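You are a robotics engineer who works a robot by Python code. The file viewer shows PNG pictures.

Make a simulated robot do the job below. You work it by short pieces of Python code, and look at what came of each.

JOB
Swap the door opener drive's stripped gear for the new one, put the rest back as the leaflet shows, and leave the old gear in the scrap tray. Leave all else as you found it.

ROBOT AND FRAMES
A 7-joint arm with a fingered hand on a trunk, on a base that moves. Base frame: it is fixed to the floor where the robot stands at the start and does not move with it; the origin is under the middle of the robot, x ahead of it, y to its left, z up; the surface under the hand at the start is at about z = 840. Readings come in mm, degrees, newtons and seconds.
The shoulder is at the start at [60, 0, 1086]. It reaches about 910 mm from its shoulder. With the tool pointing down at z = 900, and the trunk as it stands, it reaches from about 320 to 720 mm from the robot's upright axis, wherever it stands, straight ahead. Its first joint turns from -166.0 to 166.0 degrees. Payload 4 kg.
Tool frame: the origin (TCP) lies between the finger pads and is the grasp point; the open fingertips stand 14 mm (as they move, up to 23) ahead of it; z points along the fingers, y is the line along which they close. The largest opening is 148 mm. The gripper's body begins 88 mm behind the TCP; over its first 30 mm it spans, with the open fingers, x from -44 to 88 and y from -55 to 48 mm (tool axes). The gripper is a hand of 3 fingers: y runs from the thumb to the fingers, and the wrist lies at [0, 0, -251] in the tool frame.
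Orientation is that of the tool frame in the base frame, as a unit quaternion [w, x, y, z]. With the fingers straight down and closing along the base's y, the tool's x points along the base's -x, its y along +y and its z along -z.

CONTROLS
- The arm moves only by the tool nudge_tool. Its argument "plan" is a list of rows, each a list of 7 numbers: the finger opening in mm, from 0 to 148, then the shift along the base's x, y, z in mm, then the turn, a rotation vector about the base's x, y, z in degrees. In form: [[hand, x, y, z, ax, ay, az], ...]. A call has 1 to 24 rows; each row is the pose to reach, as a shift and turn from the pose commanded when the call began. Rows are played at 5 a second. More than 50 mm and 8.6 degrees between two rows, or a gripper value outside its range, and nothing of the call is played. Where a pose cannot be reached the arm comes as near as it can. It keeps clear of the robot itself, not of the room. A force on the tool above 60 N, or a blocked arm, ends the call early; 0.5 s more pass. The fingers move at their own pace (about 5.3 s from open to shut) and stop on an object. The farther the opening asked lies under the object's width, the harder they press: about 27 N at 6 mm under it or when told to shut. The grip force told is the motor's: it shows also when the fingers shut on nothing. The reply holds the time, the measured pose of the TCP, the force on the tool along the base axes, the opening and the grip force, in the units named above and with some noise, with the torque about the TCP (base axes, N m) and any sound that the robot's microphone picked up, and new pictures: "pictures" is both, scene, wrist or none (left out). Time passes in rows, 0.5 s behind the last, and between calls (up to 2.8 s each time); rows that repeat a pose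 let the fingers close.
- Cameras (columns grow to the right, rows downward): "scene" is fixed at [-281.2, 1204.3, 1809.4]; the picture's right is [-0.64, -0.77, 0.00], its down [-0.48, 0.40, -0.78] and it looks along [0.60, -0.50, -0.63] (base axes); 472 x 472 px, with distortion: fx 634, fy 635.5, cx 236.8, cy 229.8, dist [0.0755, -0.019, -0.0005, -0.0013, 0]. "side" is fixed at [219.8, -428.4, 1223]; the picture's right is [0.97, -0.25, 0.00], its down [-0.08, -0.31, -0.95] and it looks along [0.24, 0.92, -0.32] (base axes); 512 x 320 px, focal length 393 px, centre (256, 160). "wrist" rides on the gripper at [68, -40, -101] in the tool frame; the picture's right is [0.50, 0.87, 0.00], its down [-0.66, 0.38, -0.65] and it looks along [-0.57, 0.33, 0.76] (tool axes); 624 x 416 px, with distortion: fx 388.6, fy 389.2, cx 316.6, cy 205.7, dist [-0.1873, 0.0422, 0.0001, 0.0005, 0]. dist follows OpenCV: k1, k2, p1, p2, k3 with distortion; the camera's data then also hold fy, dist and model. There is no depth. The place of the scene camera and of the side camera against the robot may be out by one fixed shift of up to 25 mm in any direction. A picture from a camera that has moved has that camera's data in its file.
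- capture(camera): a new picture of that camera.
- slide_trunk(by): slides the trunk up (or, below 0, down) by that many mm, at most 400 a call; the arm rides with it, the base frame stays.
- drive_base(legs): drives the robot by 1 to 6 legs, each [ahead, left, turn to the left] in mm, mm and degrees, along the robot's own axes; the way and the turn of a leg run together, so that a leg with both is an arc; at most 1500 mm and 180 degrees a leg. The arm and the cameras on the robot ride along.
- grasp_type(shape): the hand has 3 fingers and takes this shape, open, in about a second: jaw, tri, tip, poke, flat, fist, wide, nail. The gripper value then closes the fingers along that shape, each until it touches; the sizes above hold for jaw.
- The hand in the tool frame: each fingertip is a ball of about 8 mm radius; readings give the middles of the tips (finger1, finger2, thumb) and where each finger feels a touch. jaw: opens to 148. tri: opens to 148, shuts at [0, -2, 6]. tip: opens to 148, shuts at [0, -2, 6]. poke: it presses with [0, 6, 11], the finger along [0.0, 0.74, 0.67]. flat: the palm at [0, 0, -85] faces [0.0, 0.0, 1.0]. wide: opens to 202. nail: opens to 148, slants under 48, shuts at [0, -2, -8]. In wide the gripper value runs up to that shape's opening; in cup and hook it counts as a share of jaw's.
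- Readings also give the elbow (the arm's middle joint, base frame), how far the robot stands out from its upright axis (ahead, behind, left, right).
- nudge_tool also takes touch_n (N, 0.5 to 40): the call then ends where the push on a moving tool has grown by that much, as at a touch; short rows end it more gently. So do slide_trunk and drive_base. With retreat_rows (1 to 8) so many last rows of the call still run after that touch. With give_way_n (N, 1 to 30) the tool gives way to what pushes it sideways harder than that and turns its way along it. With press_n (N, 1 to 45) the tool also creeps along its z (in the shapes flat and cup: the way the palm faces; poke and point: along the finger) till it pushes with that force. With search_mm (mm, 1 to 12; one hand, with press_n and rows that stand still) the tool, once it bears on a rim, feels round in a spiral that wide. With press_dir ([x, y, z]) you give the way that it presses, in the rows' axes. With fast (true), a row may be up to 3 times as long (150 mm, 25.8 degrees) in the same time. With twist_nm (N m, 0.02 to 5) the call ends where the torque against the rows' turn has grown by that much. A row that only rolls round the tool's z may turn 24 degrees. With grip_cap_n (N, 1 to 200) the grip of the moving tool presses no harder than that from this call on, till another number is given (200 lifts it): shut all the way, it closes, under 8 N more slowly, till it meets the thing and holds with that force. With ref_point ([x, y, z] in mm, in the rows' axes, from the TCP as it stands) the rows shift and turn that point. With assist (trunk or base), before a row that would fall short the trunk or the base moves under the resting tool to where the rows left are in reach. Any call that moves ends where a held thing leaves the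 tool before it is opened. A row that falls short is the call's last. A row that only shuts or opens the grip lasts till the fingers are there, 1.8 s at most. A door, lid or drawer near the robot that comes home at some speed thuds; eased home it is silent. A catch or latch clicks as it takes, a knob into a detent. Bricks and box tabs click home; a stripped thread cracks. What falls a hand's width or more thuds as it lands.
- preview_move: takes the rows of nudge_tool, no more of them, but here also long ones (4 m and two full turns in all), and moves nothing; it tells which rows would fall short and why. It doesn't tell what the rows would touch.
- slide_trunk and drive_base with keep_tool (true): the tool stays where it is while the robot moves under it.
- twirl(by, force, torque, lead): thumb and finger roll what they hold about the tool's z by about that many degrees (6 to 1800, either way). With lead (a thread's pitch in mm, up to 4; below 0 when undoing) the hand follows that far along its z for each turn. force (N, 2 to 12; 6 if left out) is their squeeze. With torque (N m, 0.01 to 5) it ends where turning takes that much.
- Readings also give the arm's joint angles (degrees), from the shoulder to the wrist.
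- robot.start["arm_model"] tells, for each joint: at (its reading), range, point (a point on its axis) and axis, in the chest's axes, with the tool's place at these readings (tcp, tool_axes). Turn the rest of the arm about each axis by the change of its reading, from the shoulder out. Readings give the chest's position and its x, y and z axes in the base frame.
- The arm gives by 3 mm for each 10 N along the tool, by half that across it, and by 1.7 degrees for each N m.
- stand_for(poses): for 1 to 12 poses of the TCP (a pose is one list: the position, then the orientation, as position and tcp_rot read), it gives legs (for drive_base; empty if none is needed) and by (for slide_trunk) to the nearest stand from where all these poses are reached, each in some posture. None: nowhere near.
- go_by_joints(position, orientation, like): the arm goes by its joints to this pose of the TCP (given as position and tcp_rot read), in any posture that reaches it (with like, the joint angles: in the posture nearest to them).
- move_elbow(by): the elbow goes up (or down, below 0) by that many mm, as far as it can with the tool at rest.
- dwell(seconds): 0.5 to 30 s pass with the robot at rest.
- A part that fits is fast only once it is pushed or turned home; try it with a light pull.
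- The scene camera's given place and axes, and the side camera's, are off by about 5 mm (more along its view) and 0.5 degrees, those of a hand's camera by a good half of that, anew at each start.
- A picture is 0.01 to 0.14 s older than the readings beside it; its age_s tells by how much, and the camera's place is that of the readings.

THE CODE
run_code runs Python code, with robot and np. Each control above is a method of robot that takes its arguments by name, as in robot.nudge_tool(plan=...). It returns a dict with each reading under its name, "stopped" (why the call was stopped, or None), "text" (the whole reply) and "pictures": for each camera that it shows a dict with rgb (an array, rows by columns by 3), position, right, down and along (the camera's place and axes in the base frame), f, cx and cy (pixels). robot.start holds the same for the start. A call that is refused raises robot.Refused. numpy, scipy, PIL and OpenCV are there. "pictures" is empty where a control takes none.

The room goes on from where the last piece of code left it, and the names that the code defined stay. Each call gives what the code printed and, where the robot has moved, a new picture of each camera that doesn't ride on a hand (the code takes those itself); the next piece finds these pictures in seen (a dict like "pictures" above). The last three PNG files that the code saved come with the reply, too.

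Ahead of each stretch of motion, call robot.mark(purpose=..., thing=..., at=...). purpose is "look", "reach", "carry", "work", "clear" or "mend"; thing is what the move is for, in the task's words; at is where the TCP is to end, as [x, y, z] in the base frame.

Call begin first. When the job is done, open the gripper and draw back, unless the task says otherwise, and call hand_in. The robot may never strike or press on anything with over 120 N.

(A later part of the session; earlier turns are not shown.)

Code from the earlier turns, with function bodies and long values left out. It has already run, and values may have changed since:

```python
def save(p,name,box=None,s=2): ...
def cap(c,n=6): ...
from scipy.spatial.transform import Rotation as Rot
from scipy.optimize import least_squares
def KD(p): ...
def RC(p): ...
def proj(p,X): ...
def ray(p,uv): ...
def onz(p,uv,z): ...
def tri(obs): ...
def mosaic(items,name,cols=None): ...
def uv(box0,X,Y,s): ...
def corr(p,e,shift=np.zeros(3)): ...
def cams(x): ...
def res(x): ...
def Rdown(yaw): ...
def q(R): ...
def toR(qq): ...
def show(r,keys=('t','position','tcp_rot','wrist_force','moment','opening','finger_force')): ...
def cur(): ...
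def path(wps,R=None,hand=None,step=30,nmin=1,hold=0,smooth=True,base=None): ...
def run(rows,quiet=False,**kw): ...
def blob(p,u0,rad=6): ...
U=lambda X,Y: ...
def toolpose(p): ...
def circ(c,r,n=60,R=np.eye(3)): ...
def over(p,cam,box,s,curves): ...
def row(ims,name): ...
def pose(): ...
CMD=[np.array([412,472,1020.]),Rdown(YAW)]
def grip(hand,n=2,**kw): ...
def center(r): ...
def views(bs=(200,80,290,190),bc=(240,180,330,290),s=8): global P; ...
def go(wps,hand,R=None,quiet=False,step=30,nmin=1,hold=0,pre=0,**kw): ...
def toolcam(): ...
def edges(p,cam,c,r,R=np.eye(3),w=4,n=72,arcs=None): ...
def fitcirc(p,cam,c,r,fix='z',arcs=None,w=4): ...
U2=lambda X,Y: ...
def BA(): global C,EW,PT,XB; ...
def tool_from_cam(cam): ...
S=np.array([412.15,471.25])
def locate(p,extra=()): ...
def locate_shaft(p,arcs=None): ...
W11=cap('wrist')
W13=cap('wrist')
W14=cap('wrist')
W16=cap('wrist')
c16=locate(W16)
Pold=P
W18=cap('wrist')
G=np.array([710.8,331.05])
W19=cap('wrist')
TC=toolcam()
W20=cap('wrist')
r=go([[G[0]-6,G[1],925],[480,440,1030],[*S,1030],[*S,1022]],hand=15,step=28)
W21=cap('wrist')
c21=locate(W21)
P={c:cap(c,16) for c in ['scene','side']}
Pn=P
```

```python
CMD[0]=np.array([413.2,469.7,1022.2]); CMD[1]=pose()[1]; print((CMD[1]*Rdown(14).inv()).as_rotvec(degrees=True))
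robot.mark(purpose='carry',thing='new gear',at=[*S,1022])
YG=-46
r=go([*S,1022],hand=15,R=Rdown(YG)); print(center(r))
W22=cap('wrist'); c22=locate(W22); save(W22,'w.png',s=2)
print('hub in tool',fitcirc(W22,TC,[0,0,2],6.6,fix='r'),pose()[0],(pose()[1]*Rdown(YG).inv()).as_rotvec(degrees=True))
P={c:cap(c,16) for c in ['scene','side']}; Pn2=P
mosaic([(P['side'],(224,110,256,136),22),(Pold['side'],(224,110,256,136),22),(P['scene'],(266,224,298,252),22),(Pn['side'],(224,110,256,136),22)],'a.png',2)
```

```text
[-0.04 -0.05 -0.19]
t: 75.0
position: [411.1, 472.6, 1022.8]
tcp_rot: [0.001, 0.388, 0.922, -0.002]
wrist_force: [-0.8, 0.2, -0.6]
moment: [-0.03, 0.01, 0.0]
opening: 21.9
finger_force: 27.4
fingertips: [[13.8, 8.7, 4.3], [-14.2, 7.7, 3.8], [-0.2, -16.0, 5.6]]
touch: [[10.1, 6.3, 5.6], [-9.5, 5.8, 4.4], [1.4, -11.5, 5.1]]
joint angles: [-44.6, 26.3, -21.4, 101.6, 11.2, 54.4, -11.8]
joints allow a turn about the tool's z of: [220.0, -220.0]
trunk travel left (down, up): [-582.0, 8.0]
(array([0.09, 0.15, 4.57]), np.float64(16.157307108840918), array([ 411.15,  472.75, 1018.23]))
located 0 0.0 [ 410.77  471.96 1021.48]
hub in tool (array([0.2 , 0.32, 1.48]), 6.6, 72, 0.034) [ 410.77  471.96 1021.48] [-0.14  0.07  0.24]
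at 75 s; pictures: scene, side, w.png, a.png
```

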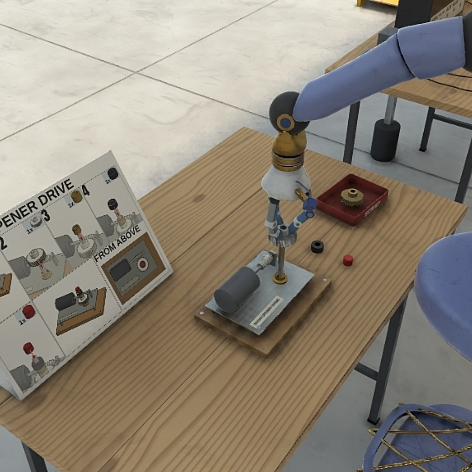

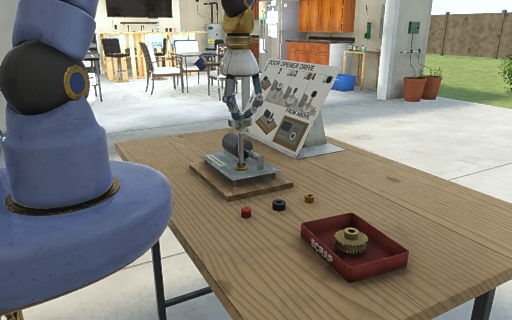

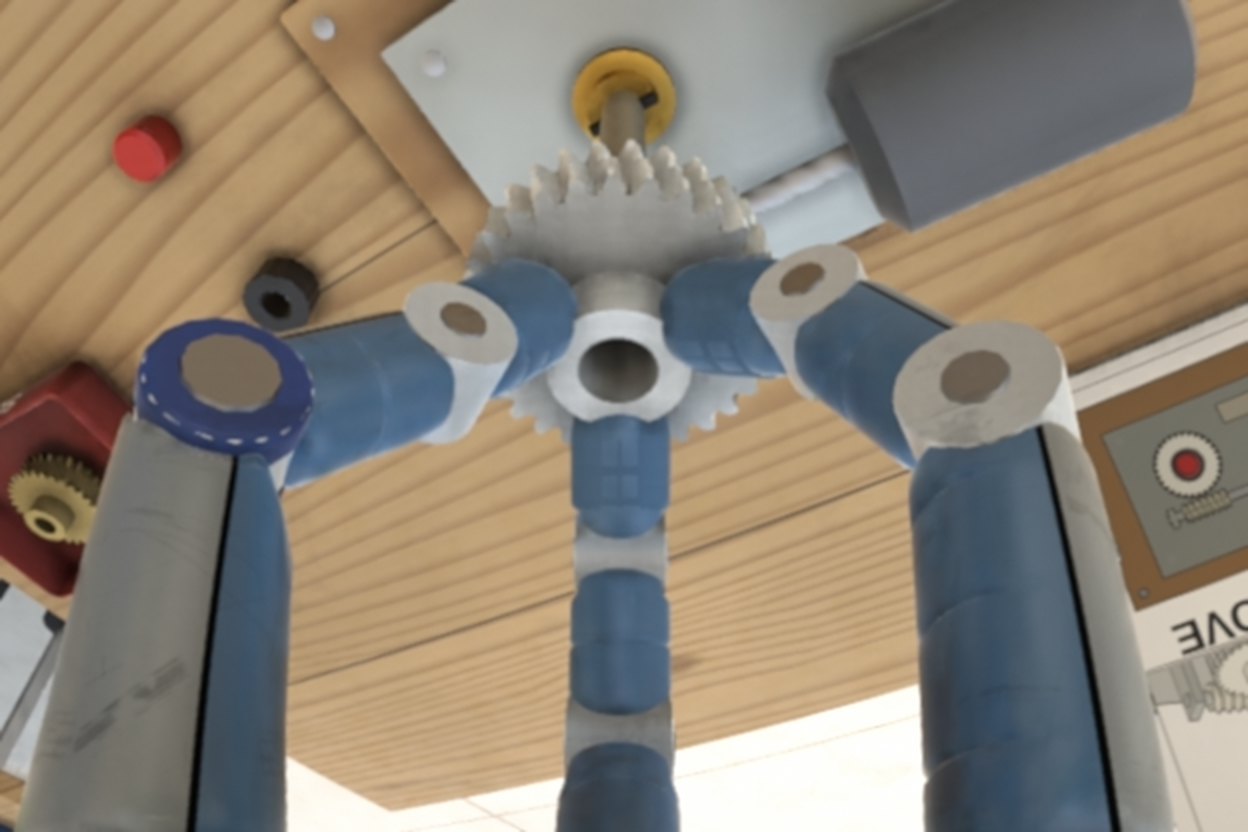

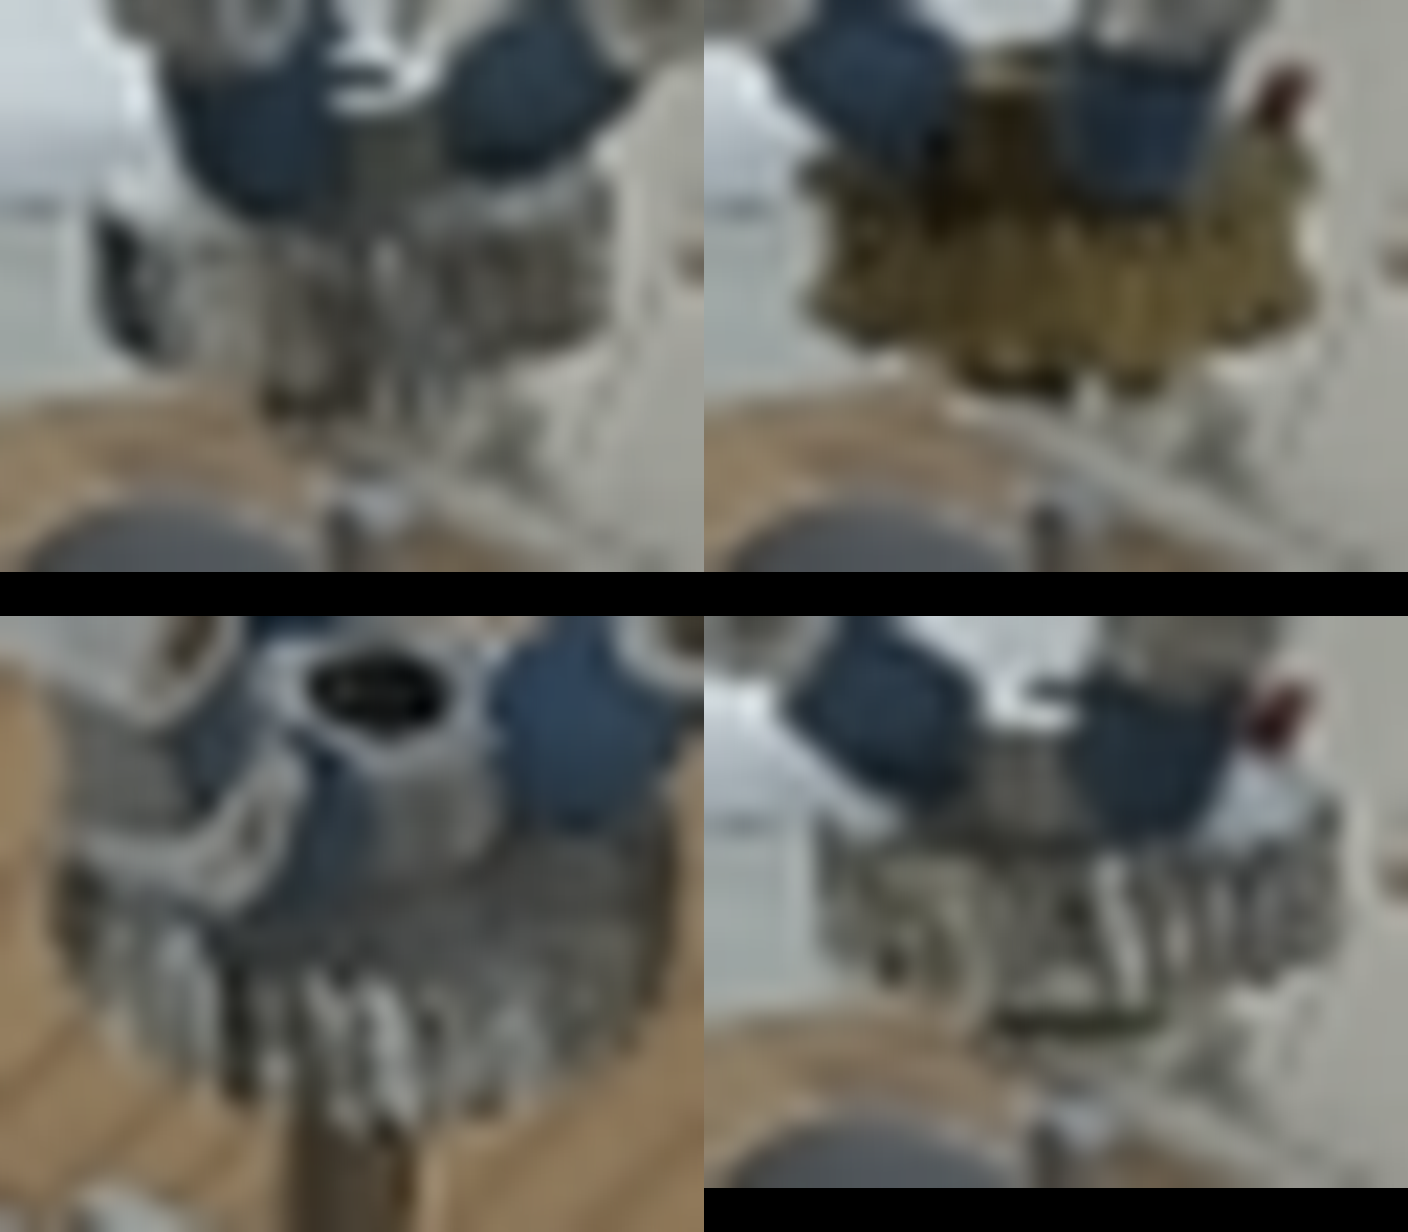

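```python
for z in [880,882,884]:
    print(z,fitcirc(W16,c16,[*S,z],16.5,arcs=[(140,400)]),fitcirc(W21,c21,[*S,z],16.5,arcs=[(140,400)]),fitcirc(W22,c22,[*S,z],16.5,arcs=[(140,400)]))
b=blob(W22,U2(323,27),9); print(b,proj(c22,PT['s1']),onz(c22,b,PT['s1'][2]),PT['s1'])
for nm,PP in [('new',Pn2),('old',Pold),('new before',Pn)]:
    print(nm); print(PP['side']['rgb'][125:131,233:248].mean(2).round().astype(int))
# tilt of the held gear from the ellipse of its bore and the tooth tips
def fit3d(p,cam,c,r,arcs=None):
    c,_,_,_=fitcirc(p,cam,c,r,fix='r',arcs=arcs); E=edges(p,cam,c,r,w=2,arcs=arcs,n=144); D=np.array([ray(cam,e) for e in E])
    def f(x):
        n=np.array([x[3],x[4],1]); X=cam['position']+D*(((x[:3]-cam['position'])@n)/(D@n))[:,None]; return np.linalg.norm(X-x[:3],axis=1)-r
    s=least_squares(f,np.r_[c,0,0],loss='cauchy',f_scale=.1); return s.x[:3],np.degrees(s.x[3:])
for p in [W18,W19,W20,W21,W22,W16]: print(fit3d(p,TC,[0,0,20 if p is W18 else 2],6.6))
row([over(p,TC,(225,55,395,230),4,[circ([*c[:2],c[2]+dz],r) for dz,r in [(0,12.08),(12,28.5),(28,28.5)]]) for p,c in [(W19,[-.2,-.47,3.3]),(W22,[.2,.32,1.48])]],'w.png')
```

```text
880 (array([412.7 , 471.93, 880.  ]), 16.05, 52, 0.055) (array([412.78, 471.96, 880.  ]), 16.08, 52, 0.056) (array([412.88, 471.03, 880.  ]), 15.95, 52, 0.059)
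882 (array([412.21, 471.51, 882.  ]), 15.91, 52, 0.057) (array([412.3 , 471.51, 882.  ]), 15.95, 52, 0.055) (array([412.25, 471.23, 882.  ]), 15.82, 52, 0.055)
884 (array([411.71, 471.08, 884.  ]), 15.78, 52, 0.053) (array([411.81, 471.05, 884.  ]), 15.8, 52, 0.055) (array([411.61, 471.45, 884.  ]), 15.69, 52, 0.058)
[161.8   13.81] [[160.76  13.84]] [365.78 379.76 855.22] [365.54 379.06 855.22]
new
[[124 115 112  83  85  74  60  63  68  79  79  88  73  67  66]
 [116 109 106  86  92  84  58  57  76  77  80  80  78  80 111]
 [116 112  96  66  81  70  52  58  92  72  97  88 112 114 139]
 [112 111  92  48  54  51  56  65 103  75 106 104 123 115 120]
 [105 103 105  85  87  73  90  93 100  91 106 122 133 108 103]
 [113 115 116 105  90  87  91 103 109 108 107 123 111  91  95]]
old
[[ 71  65  60  58  71  65  52  57  60  78  78  74  83  85  77]
 [121  99  62  47  72  69  46  58  66  72  72  72  95 118 157]
 [122 114  89  52  43  42  27  48 117  78  51  64 110 117 141]
 [111 114 143 136 117 111  90  89 138 109  97 114 127 118 120]
 [103 101 113 116 123 129 135 128 129 115 122 135 140 109 102]
 [113 114 113 107 105 113 126 138 143 134 123 134 118  93  94]]
new before
[[ 84  75  92 110  93  87  80  81  68 101 145  85 117  84  89]
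 [ 92  81  92 118  94  88 105 121 105  88 134  82  92  89  94]
 [115 101 111 119  88  97  98 110 103  83 111  84 101 107 128]
 [113 111 122  99  56  45  50  51  50  49  60  74 111 114 120]
 [105 103 105  85  86  72  89  83  83  87  99 123 131 109 103]
 [113 116 116 105  90  90  93 105 111 112 110 125 109  90  94]]
(array([-0.23, -0.13, 19.5 ]), array([ 0.19, -0.33]))
(array([-0.13, -0.52,  3.2 ]), array([ 0.27, -0.14]))
(array([-0.17,  0.55,  2.52]), array([-0.75,  1.04]))
(array([-0.  ,  0.42,  1.95]), array([-0.29,  0.81]))
(array([-0.22,  0.55,  2.11]), array([-0.67,  0.6 ]))
(array([-0.05, -0.76,  1.32]), array([0.07, 1.1 ]))
at 75 s; pictures: w.png
```

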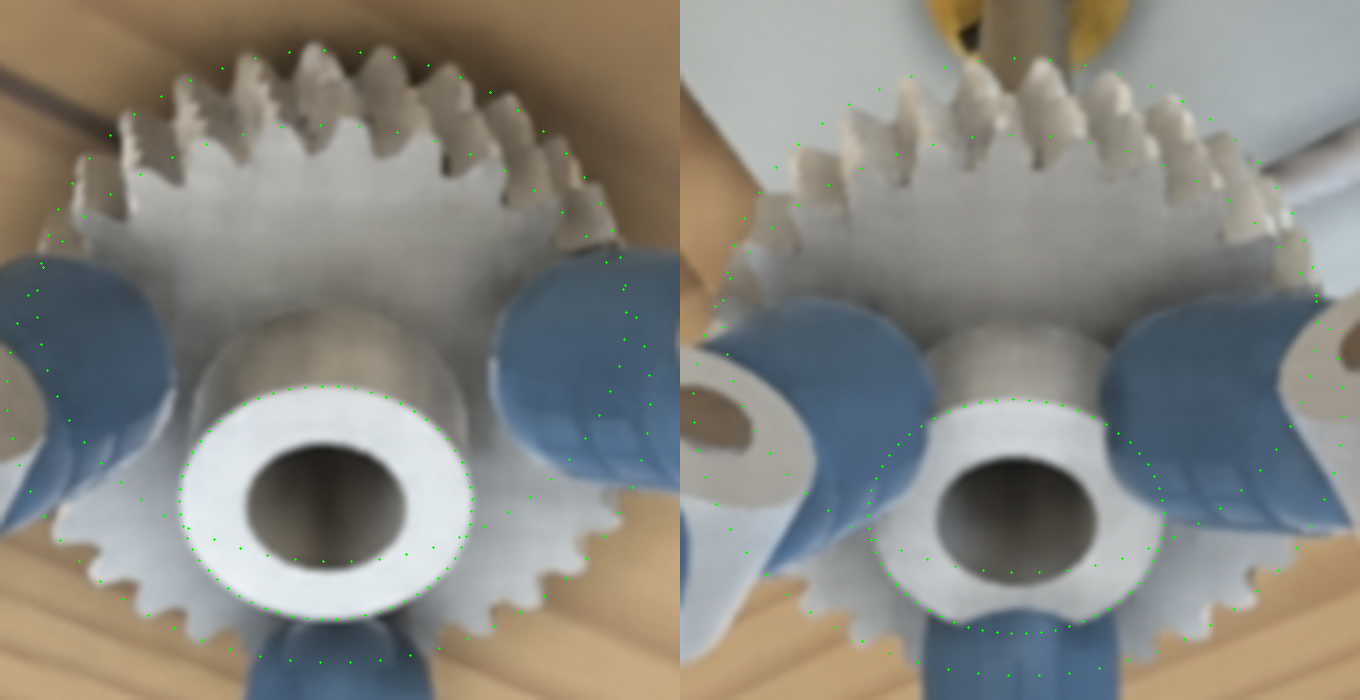

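```python
CMD[0]=np.array([410.8,471.95,1022.0]); CMD[1]=pose()[1]
TG=Rot.from_rotvec([0,.6,0],degrees=True); Sg=np.array([411.6,471.0])
robot.mark(purpose='carry',thing='new gear',at=[*Sg,929])
r=go([*Sg,1014],hand=15,R=TG*Rdown(YG),step=6,quiet=True)
W23=cap('wrist'); c23=corr(W23,EW); f=fitcirc(W23,c23,[*S,882.3],15.85,arcs=[(140,400)]); print(r['position'],pose()[0],f,'tool est',pose()[0][:2]-(f[0][:2]-S))
err=pose()[0][:2]-(f[0][:2]-S)-Sg
if np.linalg.norm(err)<1.0:
    r=go([*Sg,950],hand=15,step=6,touch_n=5); print(center(r))
W24=cap('wrist'); save(W24,'w.png',s=2); views()
```

```text
[411.7, 471.2, 1013.9] [ 413.26  469.88 1014.08] (array([413.88, 470.36, 882.3 ]), 15.87, 52, 0.054) tool est [411.53 470.77]
t: 79.3
position: [410.9, 470.7, 949.9]
tcp_rot: [-0.004, 0.388, 0.922, -0.002]
wrist_force: [-1.3, -0.4, -0.3]
moment: [-0.02, -0.01, -0.03]
opening: 21.8
finger_force: 27.2
fingertips: [[13.8, 8.7, 4.3], [-14.2, 7.7, 3.8], [-0.2, -16.0, 5.6]]
touch: [[10.4, 8.0, 5.8], [-10.4, 5.3, 4.7], [0.5, -10.8, 5.6]]
joint angles: [-43.1, 33.6, -20.2, 104.8, 16.1, 44.8, -16.0]
joints allow a turn about the tool's z of: [220.0, -220.0]
trunk travel left (down, up): [-582.0, 8.0]
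(array([0.09, 0.15, 4.57]), np.float64(16.157307108840918), array([410.91, 470.87, 945.33]))
at 79 s; pictures: scene, side, w.png, a.png
```

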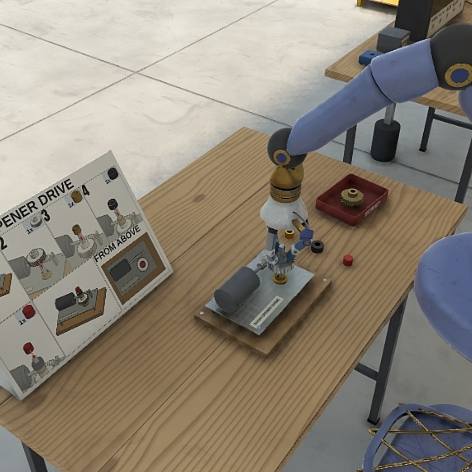

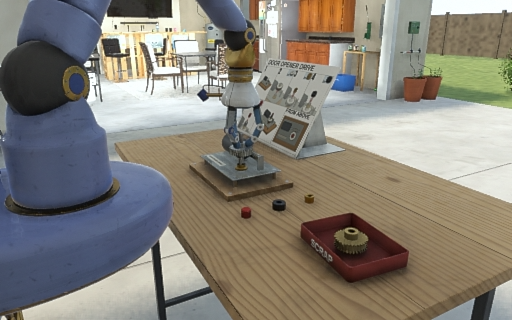

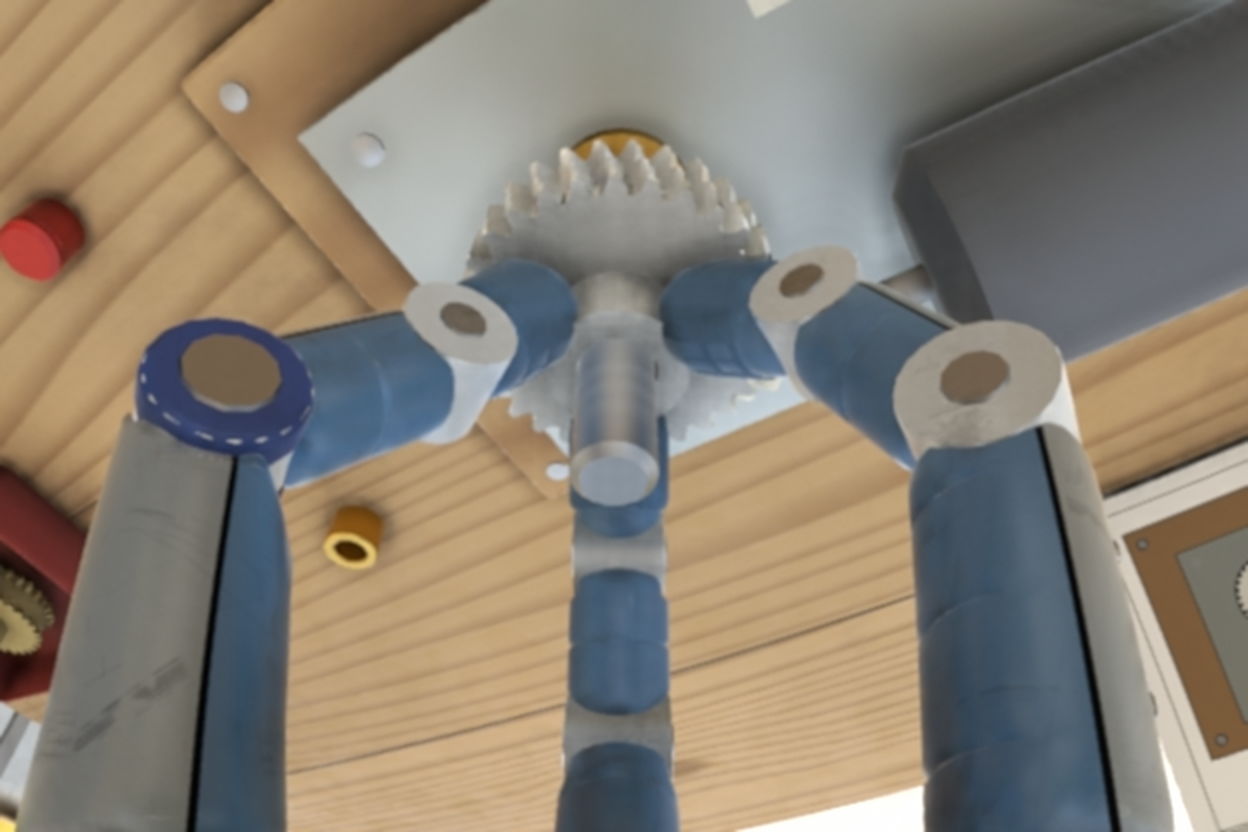

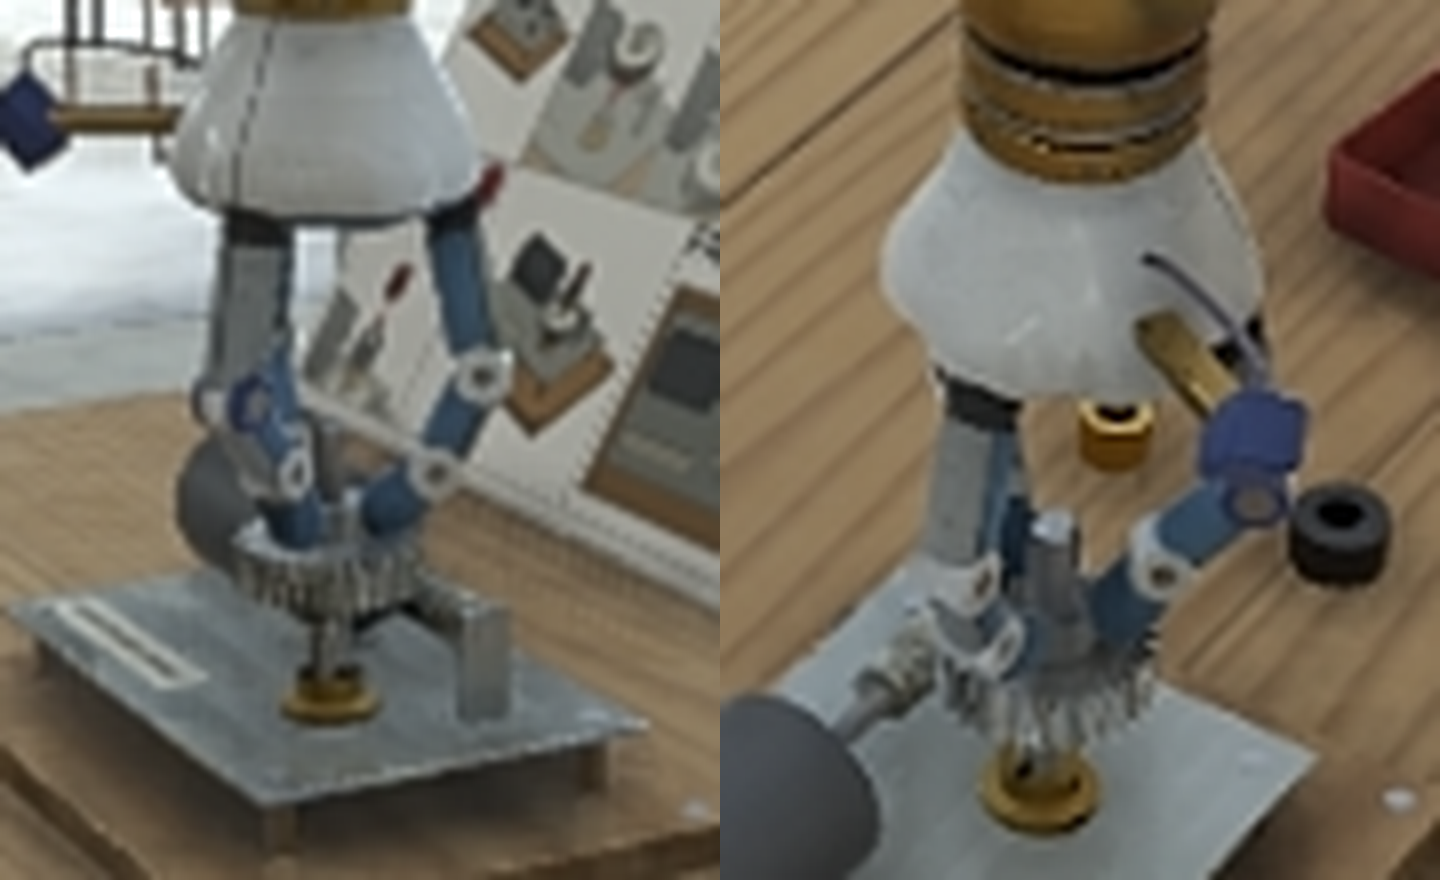

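```python
YG=-39
robot.mark(purpose='work',thing='new gear',at=[*Sg,928.8])
r=go([*Sg,938],hand=15,R=Rot.from_euler('z',7,degrees=True)*CMD[1],step=4,touch_n=4,quiet=True); print(r['position'],r['wrist_force'],r['moment'])
if not r['stopped']: r=go([*Sg,925],hand=15,step=2,touch_n=4)
W25=cap('wrist'); print(pose()[0],CMD[0]); save(W25,'w.png',s=2); views()
def shaft_tool(p,z): return fitcirc(p,TC,[0,0,z],6.39,fix='r',arcs=[(150,390)],w=5)
print(shaft_tool(W24,950-972.2),shaft_tool(W25,r['position'][2]-972.2),shaft_tool(W14,929.5-972.2))
```

```text
[411.9, 470.7, 937.5] [0.4, -0.2, -0.7] [0.0, 0.0, 0.02]
t: 82.8
position: [411.4, 471.1, 929.9]
tcp_rot: [-0.004, 0.334, 0.942, -0.003]
wrist_force: [-0.3, -0.5, 0.7]
moment: [-0.02, -0.01, 0.0]
opening: 21.8
finger_force: 27.2
fingertips: [[14.5, 8.2, 4.0], [-13.6, 9.0, 4.6], [-0.2, -16.0, 5.6]]
touch: [[10.0, 6.7, 5.4], [-10.3, 6.7, 4.6], [0.6, -12.1, 4.5]]
joint angles: [-41.2, 35.7, -17.6, 105.1, 15.5, 42.1, -22.0]
joints allow a turn about the tool's z of: [230.0, -210.0]
trunk travel left (down, up): [-581.0, 9.0]
stopped in row 8: the force on the tool changed by as much as was asked; the commanded pose now lies on the row's line, as far along as the tool got
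STOPPED stopped in row 8: the force on the tool changed by as much as was asked; the commanded pose now lies on the row's line, as far along as the tool got
[412.32 470.55 929.45] [411.6  471.   929.69]
(array([  0.01,   0.08, -21.86]), 6.39, 51, 0.031) (array([ -1.02,   0.56, -41.68]), 6.39, 53, 0.048) (array([ -0.06,  -0.54, -42.45]), 6.39, 54, 0.033)
at 83 s; pictures: scene, side, w.png, a.png
```

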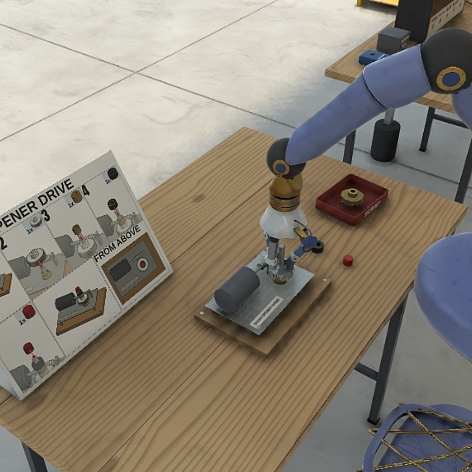

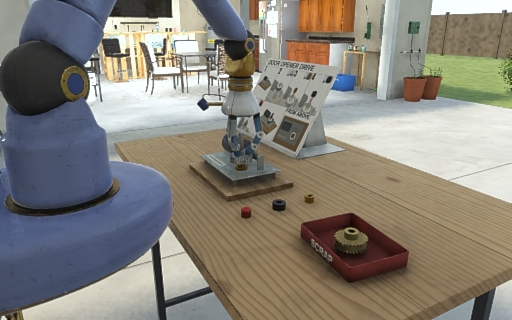

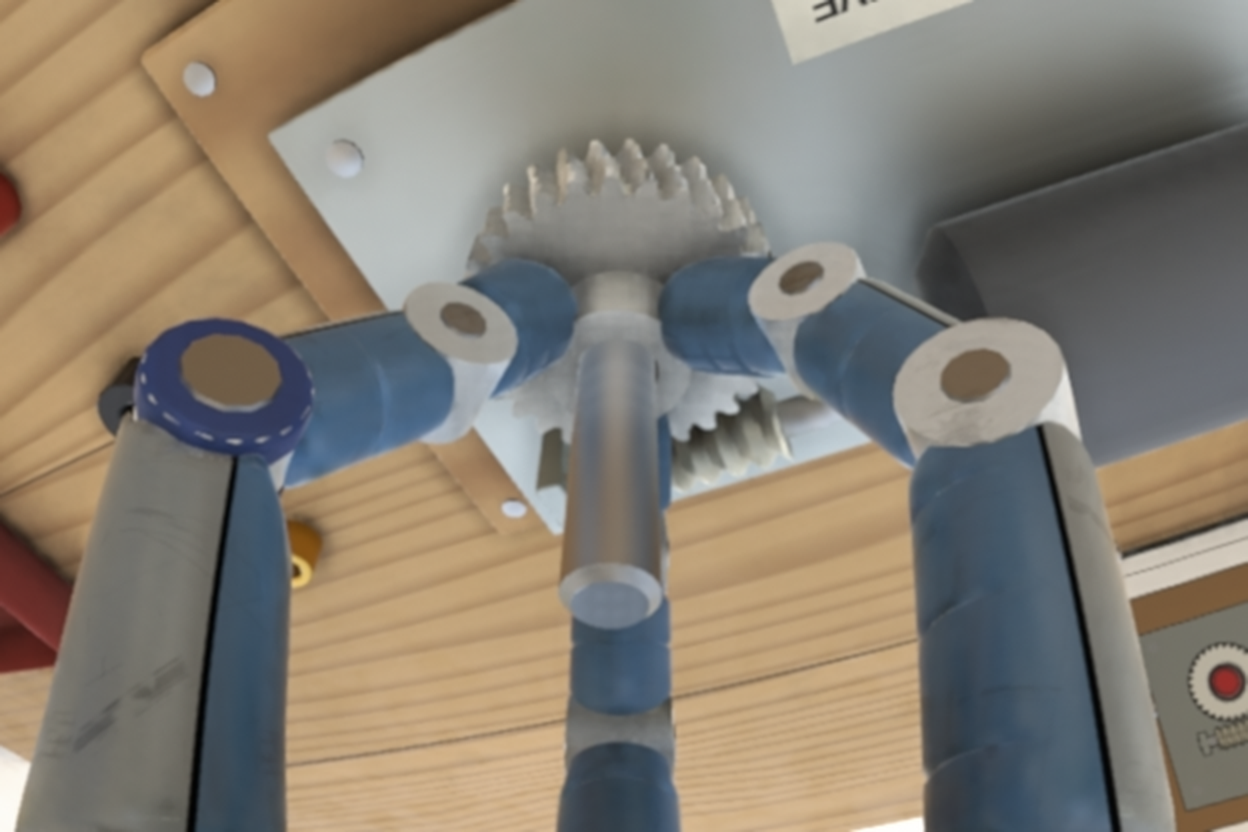

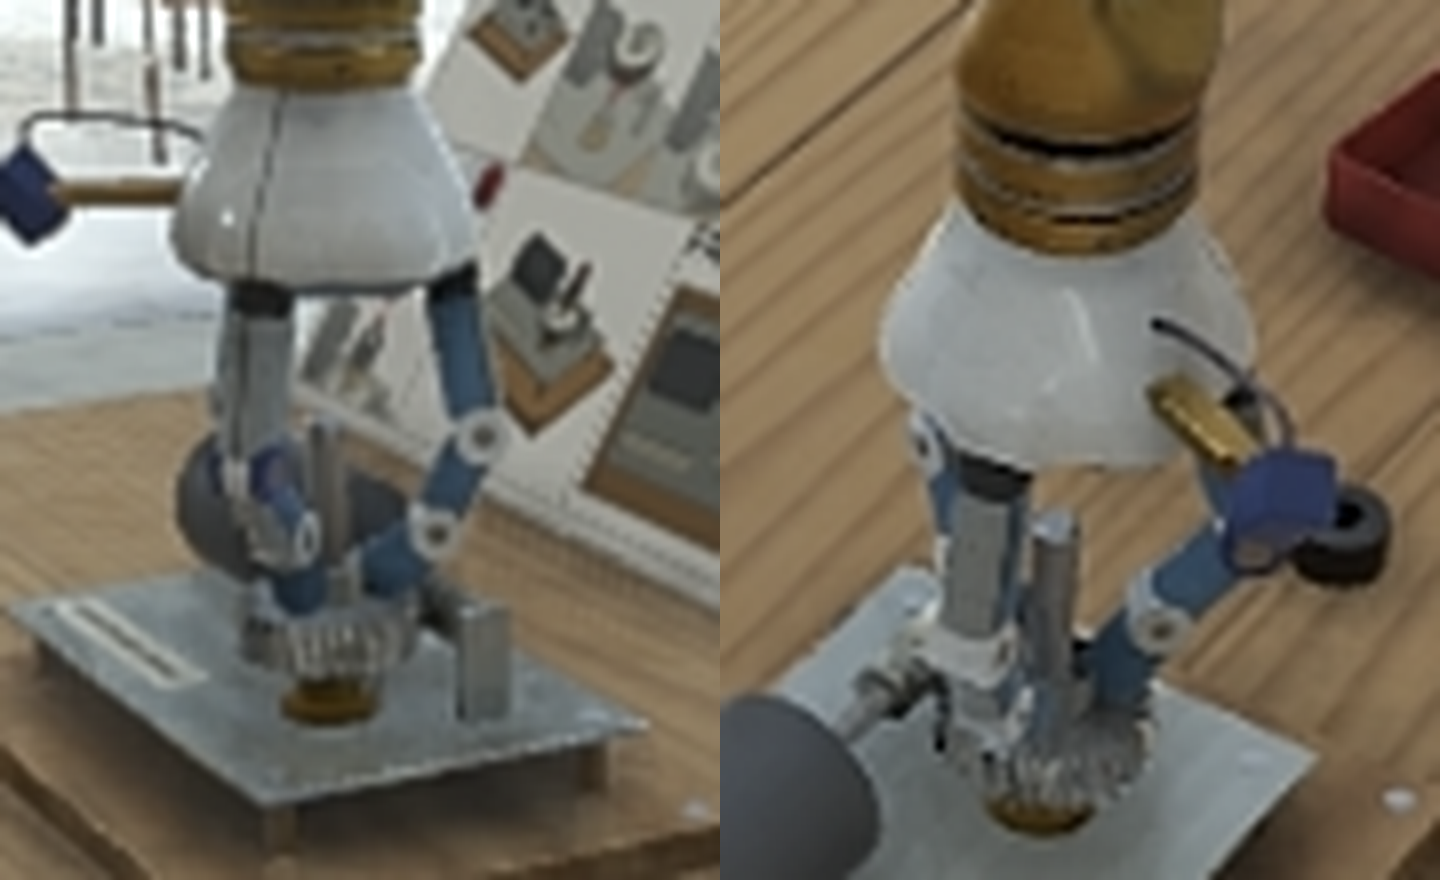

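```python
r=go([*Sg,927.7],hand=15,step=2,hold=1,quiet=True); print(r['position'],r['wrist_force'],r['text'].split('\n')[-1])
W26=cap('wrist'); print(shaft_tool(W26,-42))
robot.mark(purpose='clear',thing='new gear',at=[*Sg,931])
r=go([*Sg,930.5],hand=38,nmin=3,hold=5)
W27=cap('wrist'); 
for p,z in [(W27,930.5),(W13,932.2)]:
    a=shaft_tool(p,z-972); b=fitcirc(p,TC,[0,0,z-927],12.08,fix='r',arcs=[(130,410)]); print(a,b,b[0][2]-a[0][2])
mosaic([(W27,(200,50,420,330),3),(W13,(200,50,420,330),3)],'w.png')
```

```text
[411.4, 471.1, 929.8] [0.6, -0.3, 6.0] chest axes: [[0.9709, 0.2396, 0.0003], [-0.2396, 0.9709, 0.0001], [-0.0003, -0.0001, 1.0]]
(array([ -0.57,   0.32, -42.23]), 6.39, 54, 0.038)
t: 86.7
position: [412.1, 470.5, 931.4]
tcp_rot: [-0.003, 0.334, 0.942, -0.002]
wrist_force: [1.3, 1.6, 1.5]
mean force: [0.41, 0.54, 1.43]
moment: [0.03, -0.03, -0.01]
opening: 38.3
finger_force: 0.0
fingertips: [[25.5, 14.1, 7.3], [-26.0, 14.0, 6.6], [-0.3, -26.6, 5.6]]
touch: [[24.2, 16.8, 16.0], [-24.4, 15.1, 15.4], -]
joint angles: [-41.1, 35.4, -17.5, 105.3, 15.4, 42.0, -22.1]
joints allow a turn about the tool's z of: [230.0, -210.0]
trunk travel left (down, up): [-582.0, 8.0]
(array([ -0.27,   0.91, -40.97]), 6.39, 53, 0.037) (array([-0.5 ,  0.58,  3.56]), 12.08, 55, 0.056) 44.52178293769188
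(array([  0.88,   1.22, -39.66]), 6.39, 53, 0.03) (array([1.08, 1.08, 4.61]), 12.08, 59, 0.036) 44.27320073894528
at 87 s; pictures: scene, side, w.png
```

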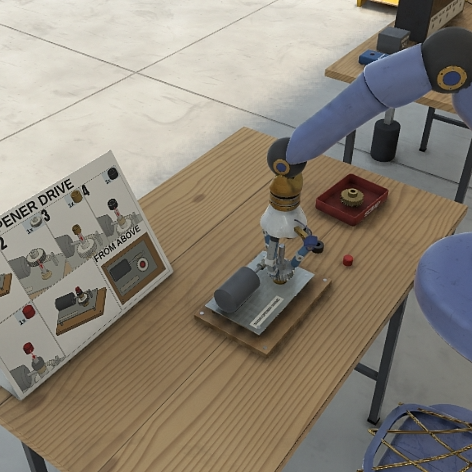

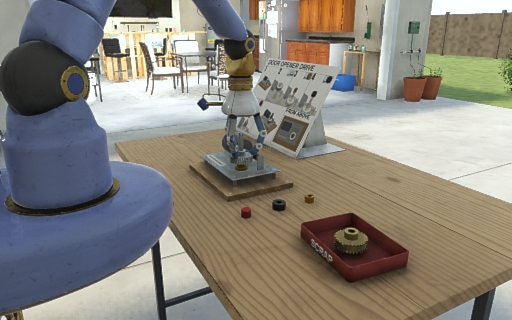

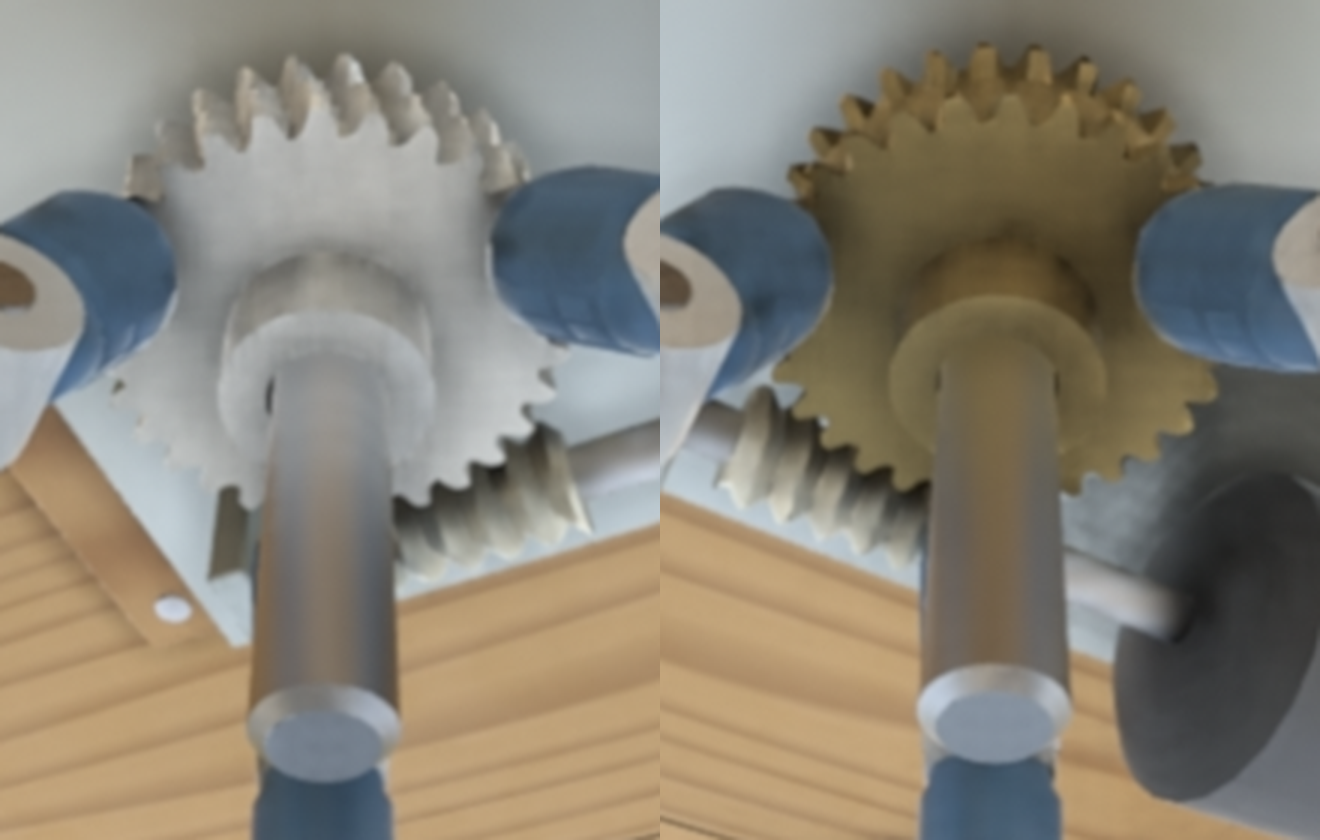

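```python
est=[]
for p,c,u in [(W16,c16,U2(85,63)),(W21,c21,U2(94,65))]:
    f=fitcirc(p,c,onz(c,u,856),7.3,w=2); print(f); est.append(f[0][:2])
SP=np.mean(est,0)
COL=fitcirc(W22,c22,onz(c22,U2(276,304),856),14.5,arcs=[(20,200)],w=2)[0][:2]; CAP=fitcirc(W22,c22,onz(c22,U2(139,155),858),10,w=2)[0][:2]; print(SP,COL,CAP)
CMD[0]=np.array([411.8,470.8,930.7])
robot.mark(purpose='clear',thing='new gear',at=[412,471,1000])
robot.mark(purpose='reach',thing='brass spacer',at=[*SP,855])
r=go([[412,471,1008],[432,448,1015],[*SP,925],[*SP,868]],hand=38,R=Rdown(YG),step=30)
W28=cap('wrist'); print(pose()[0],(pose()[1]*Rdown(YG).inv()).as_rotvec(degrees=True))
print(fitcirc(W28,TC,[0,0,12.5],11.08,fix='r'),fitcirc(W28,TC,[0,0,12.5],11.08,fix='z'))
save(W28,'w.png',s=2); views((200,110,340,230),(250,170,370,290),5)
```

```text
(array([536.21, 321.68, 856.  ]), 6.78, 72, 0.149)
(array([536.34, 321.51, 856.  ]), 6.89, 72, 0.129)
[536.27 321.6 ] [458.16 306.23] [381.27 288.65]
t: 90.4
position: [536.1, 321.6, 865.3]
tcp_rot: [0.0, 0.334, 0.943, 0.0]
wrist_force: [-0.1, -0.3, -0.1]
moment: [-0.02, -0.01, -0.03]
opening: 37.9
finger_force: 0.1
fingertips: [[23.5, 14.2, 6.0], [-23.0, 12.0, 5.0], [-0.3, -26.6, 5.6]]
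joint angles: [-16.0, 47.2, -16.0, 97.3, 19.1, 38.2, -47.4]
joints allow a turn about the tool's z of: [250.0, -180.0]
trunk travel left (down, up): [-582.0, 8.0]
[537.6  321.73 865.88] [ 0.16  0.   -0.02]
(array([-15.71,   8.37,  37.63]), 11.08, 71, 0.227) (array([-0.1 ,  0.07, 12.5 ]), 9.03, 71, 0.195)
at 90 s; pictures: scene, side, w.png, a.png
```

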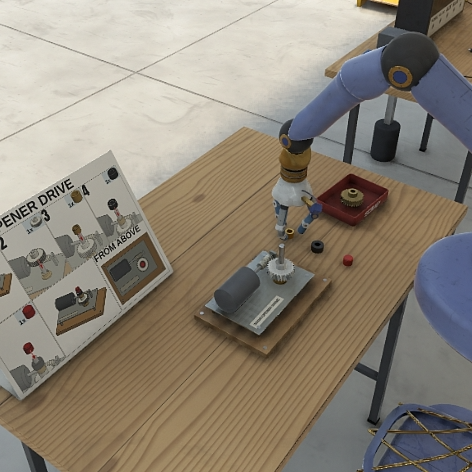

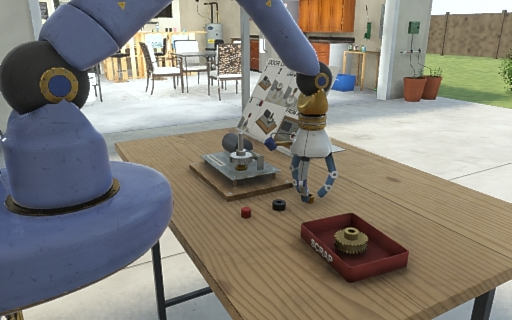

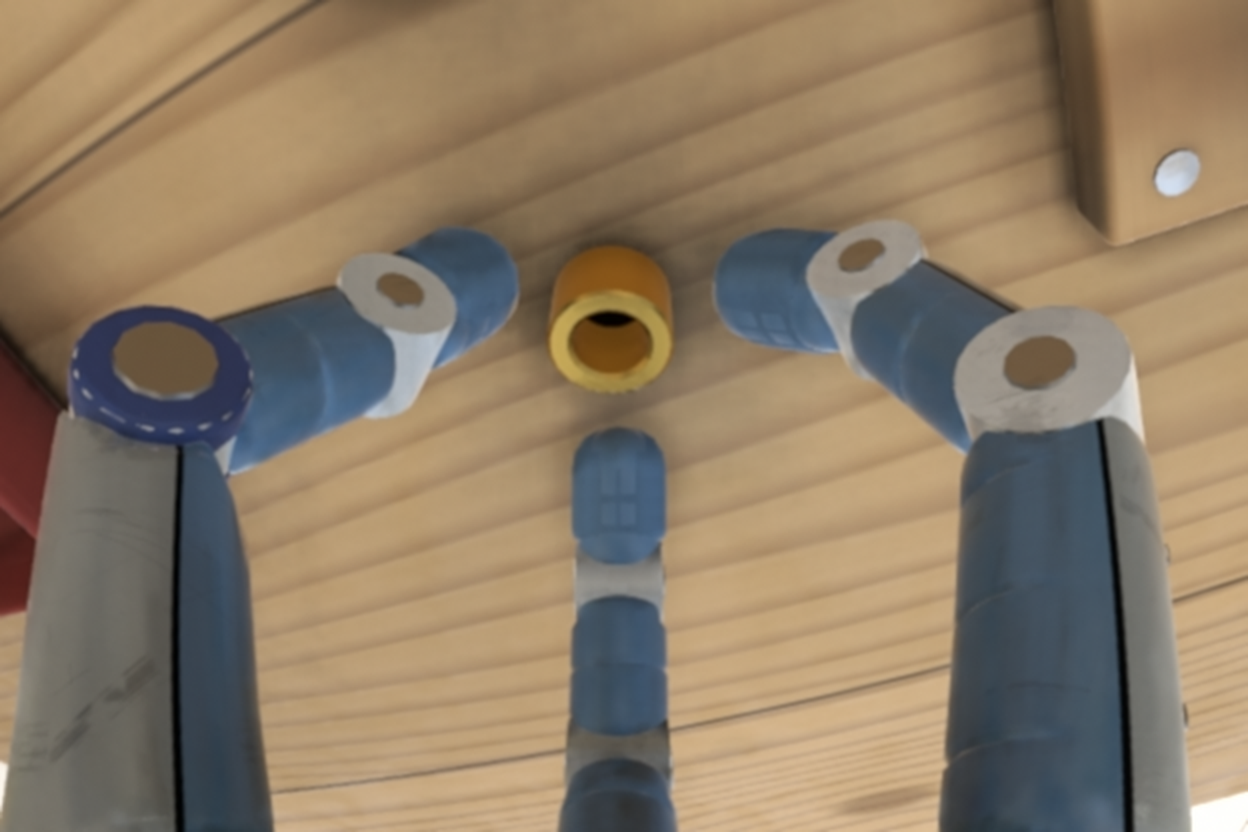

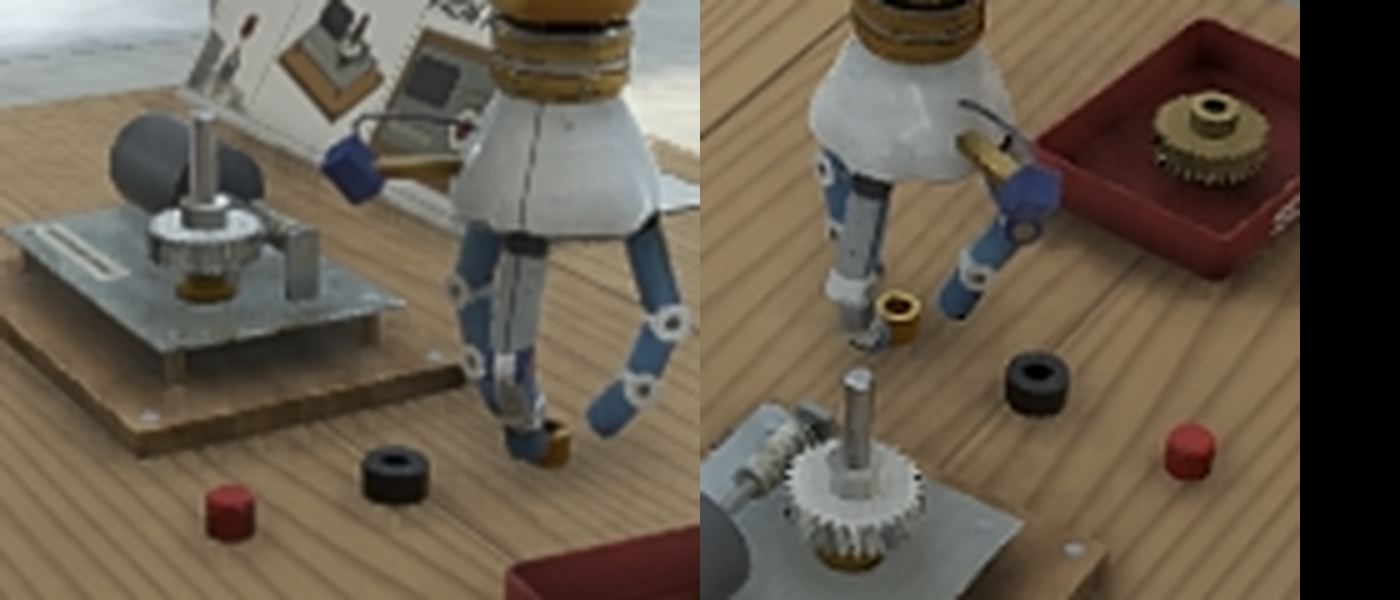

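```python
c0=onz(TC,U2(610.5,342),10.2); f=fitcirc(W28,TC,c0,11.08,fix='r',w=2,arcs=[(-20,200)]); f2=fitcirc(W28,TC,c0,11.08,fix='z',w=2,arcs=[(-20,200)]); print(c0,f,f2)
CMD[0]=np.array([536.8,321.65,865.6])
SP=(CMD[0]+Rdown(YG).apply(f2[0]))[:2]; print(SP)
r=go([*SP,856.3],hand=32,step=6,quiet=True); print(r['position'],r['wrist_force'])
r=grip(14,3); print(center(r))
W29=cap('wrist'); print(fitcirc(W29,TC,[0,0,0.5],11.08,fix='r',w=3,arcs=[(0,180),(230,310)]))
mosaic([(W29,(230,100,390,250),4),(W11,(230,100,390,250),4)],'w.png')
```

```text
[-0.76 -0.8  10.2 ] (array([-5.88,  1.84, 17.03]), 11.08, 45, 0.049) (array([-1.45, -0.43, 10.2 ]), 10.43, 45, 0.053)
[537.65 320.4 ]
[537.9, 320.0, 857.6] [-0.2, 0.7, 0.3]
t: 92.6
position: [538.0, 320.1, 857.7]
tcp_rot: [0.0, 0.334, 0.943, 0.0]
wrist_force: [0.1, 0.7, 0.5]
mean force: [0.09, 0.22, -0.04]
moment: [-0.01, -0.01, -0.01]
opening: 18.8
finger_force: 13.9
fingertips: [[14.5, 8.1, 4.7], [-14.3, 8.1, 4.4], [-0.5, -16.0, 5.3]]
touch: [[10.3, 4.5, 4.8], [-8.8, 5.1, 4.6], [0.2, -10.4, 5.5]]
joint angles: [-15.5, 48.3, -15.6, 96.8, 19.3, 37.5, -47.7]
joints allow a turn about the tool's z of: [250.0, -180.0]
trunk travel left (down, up): [-582.0, 8.0]
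(array([0.1 , 0.34, 4.8 ]), np.float64(16.355614909131404), array([538.14, 320.43, 852.9 ]))
(array([-0.98,  0.79,  2.49]), 11.08, 50, 0.154)
at 93 s; pictures: scene, side, w.png
```

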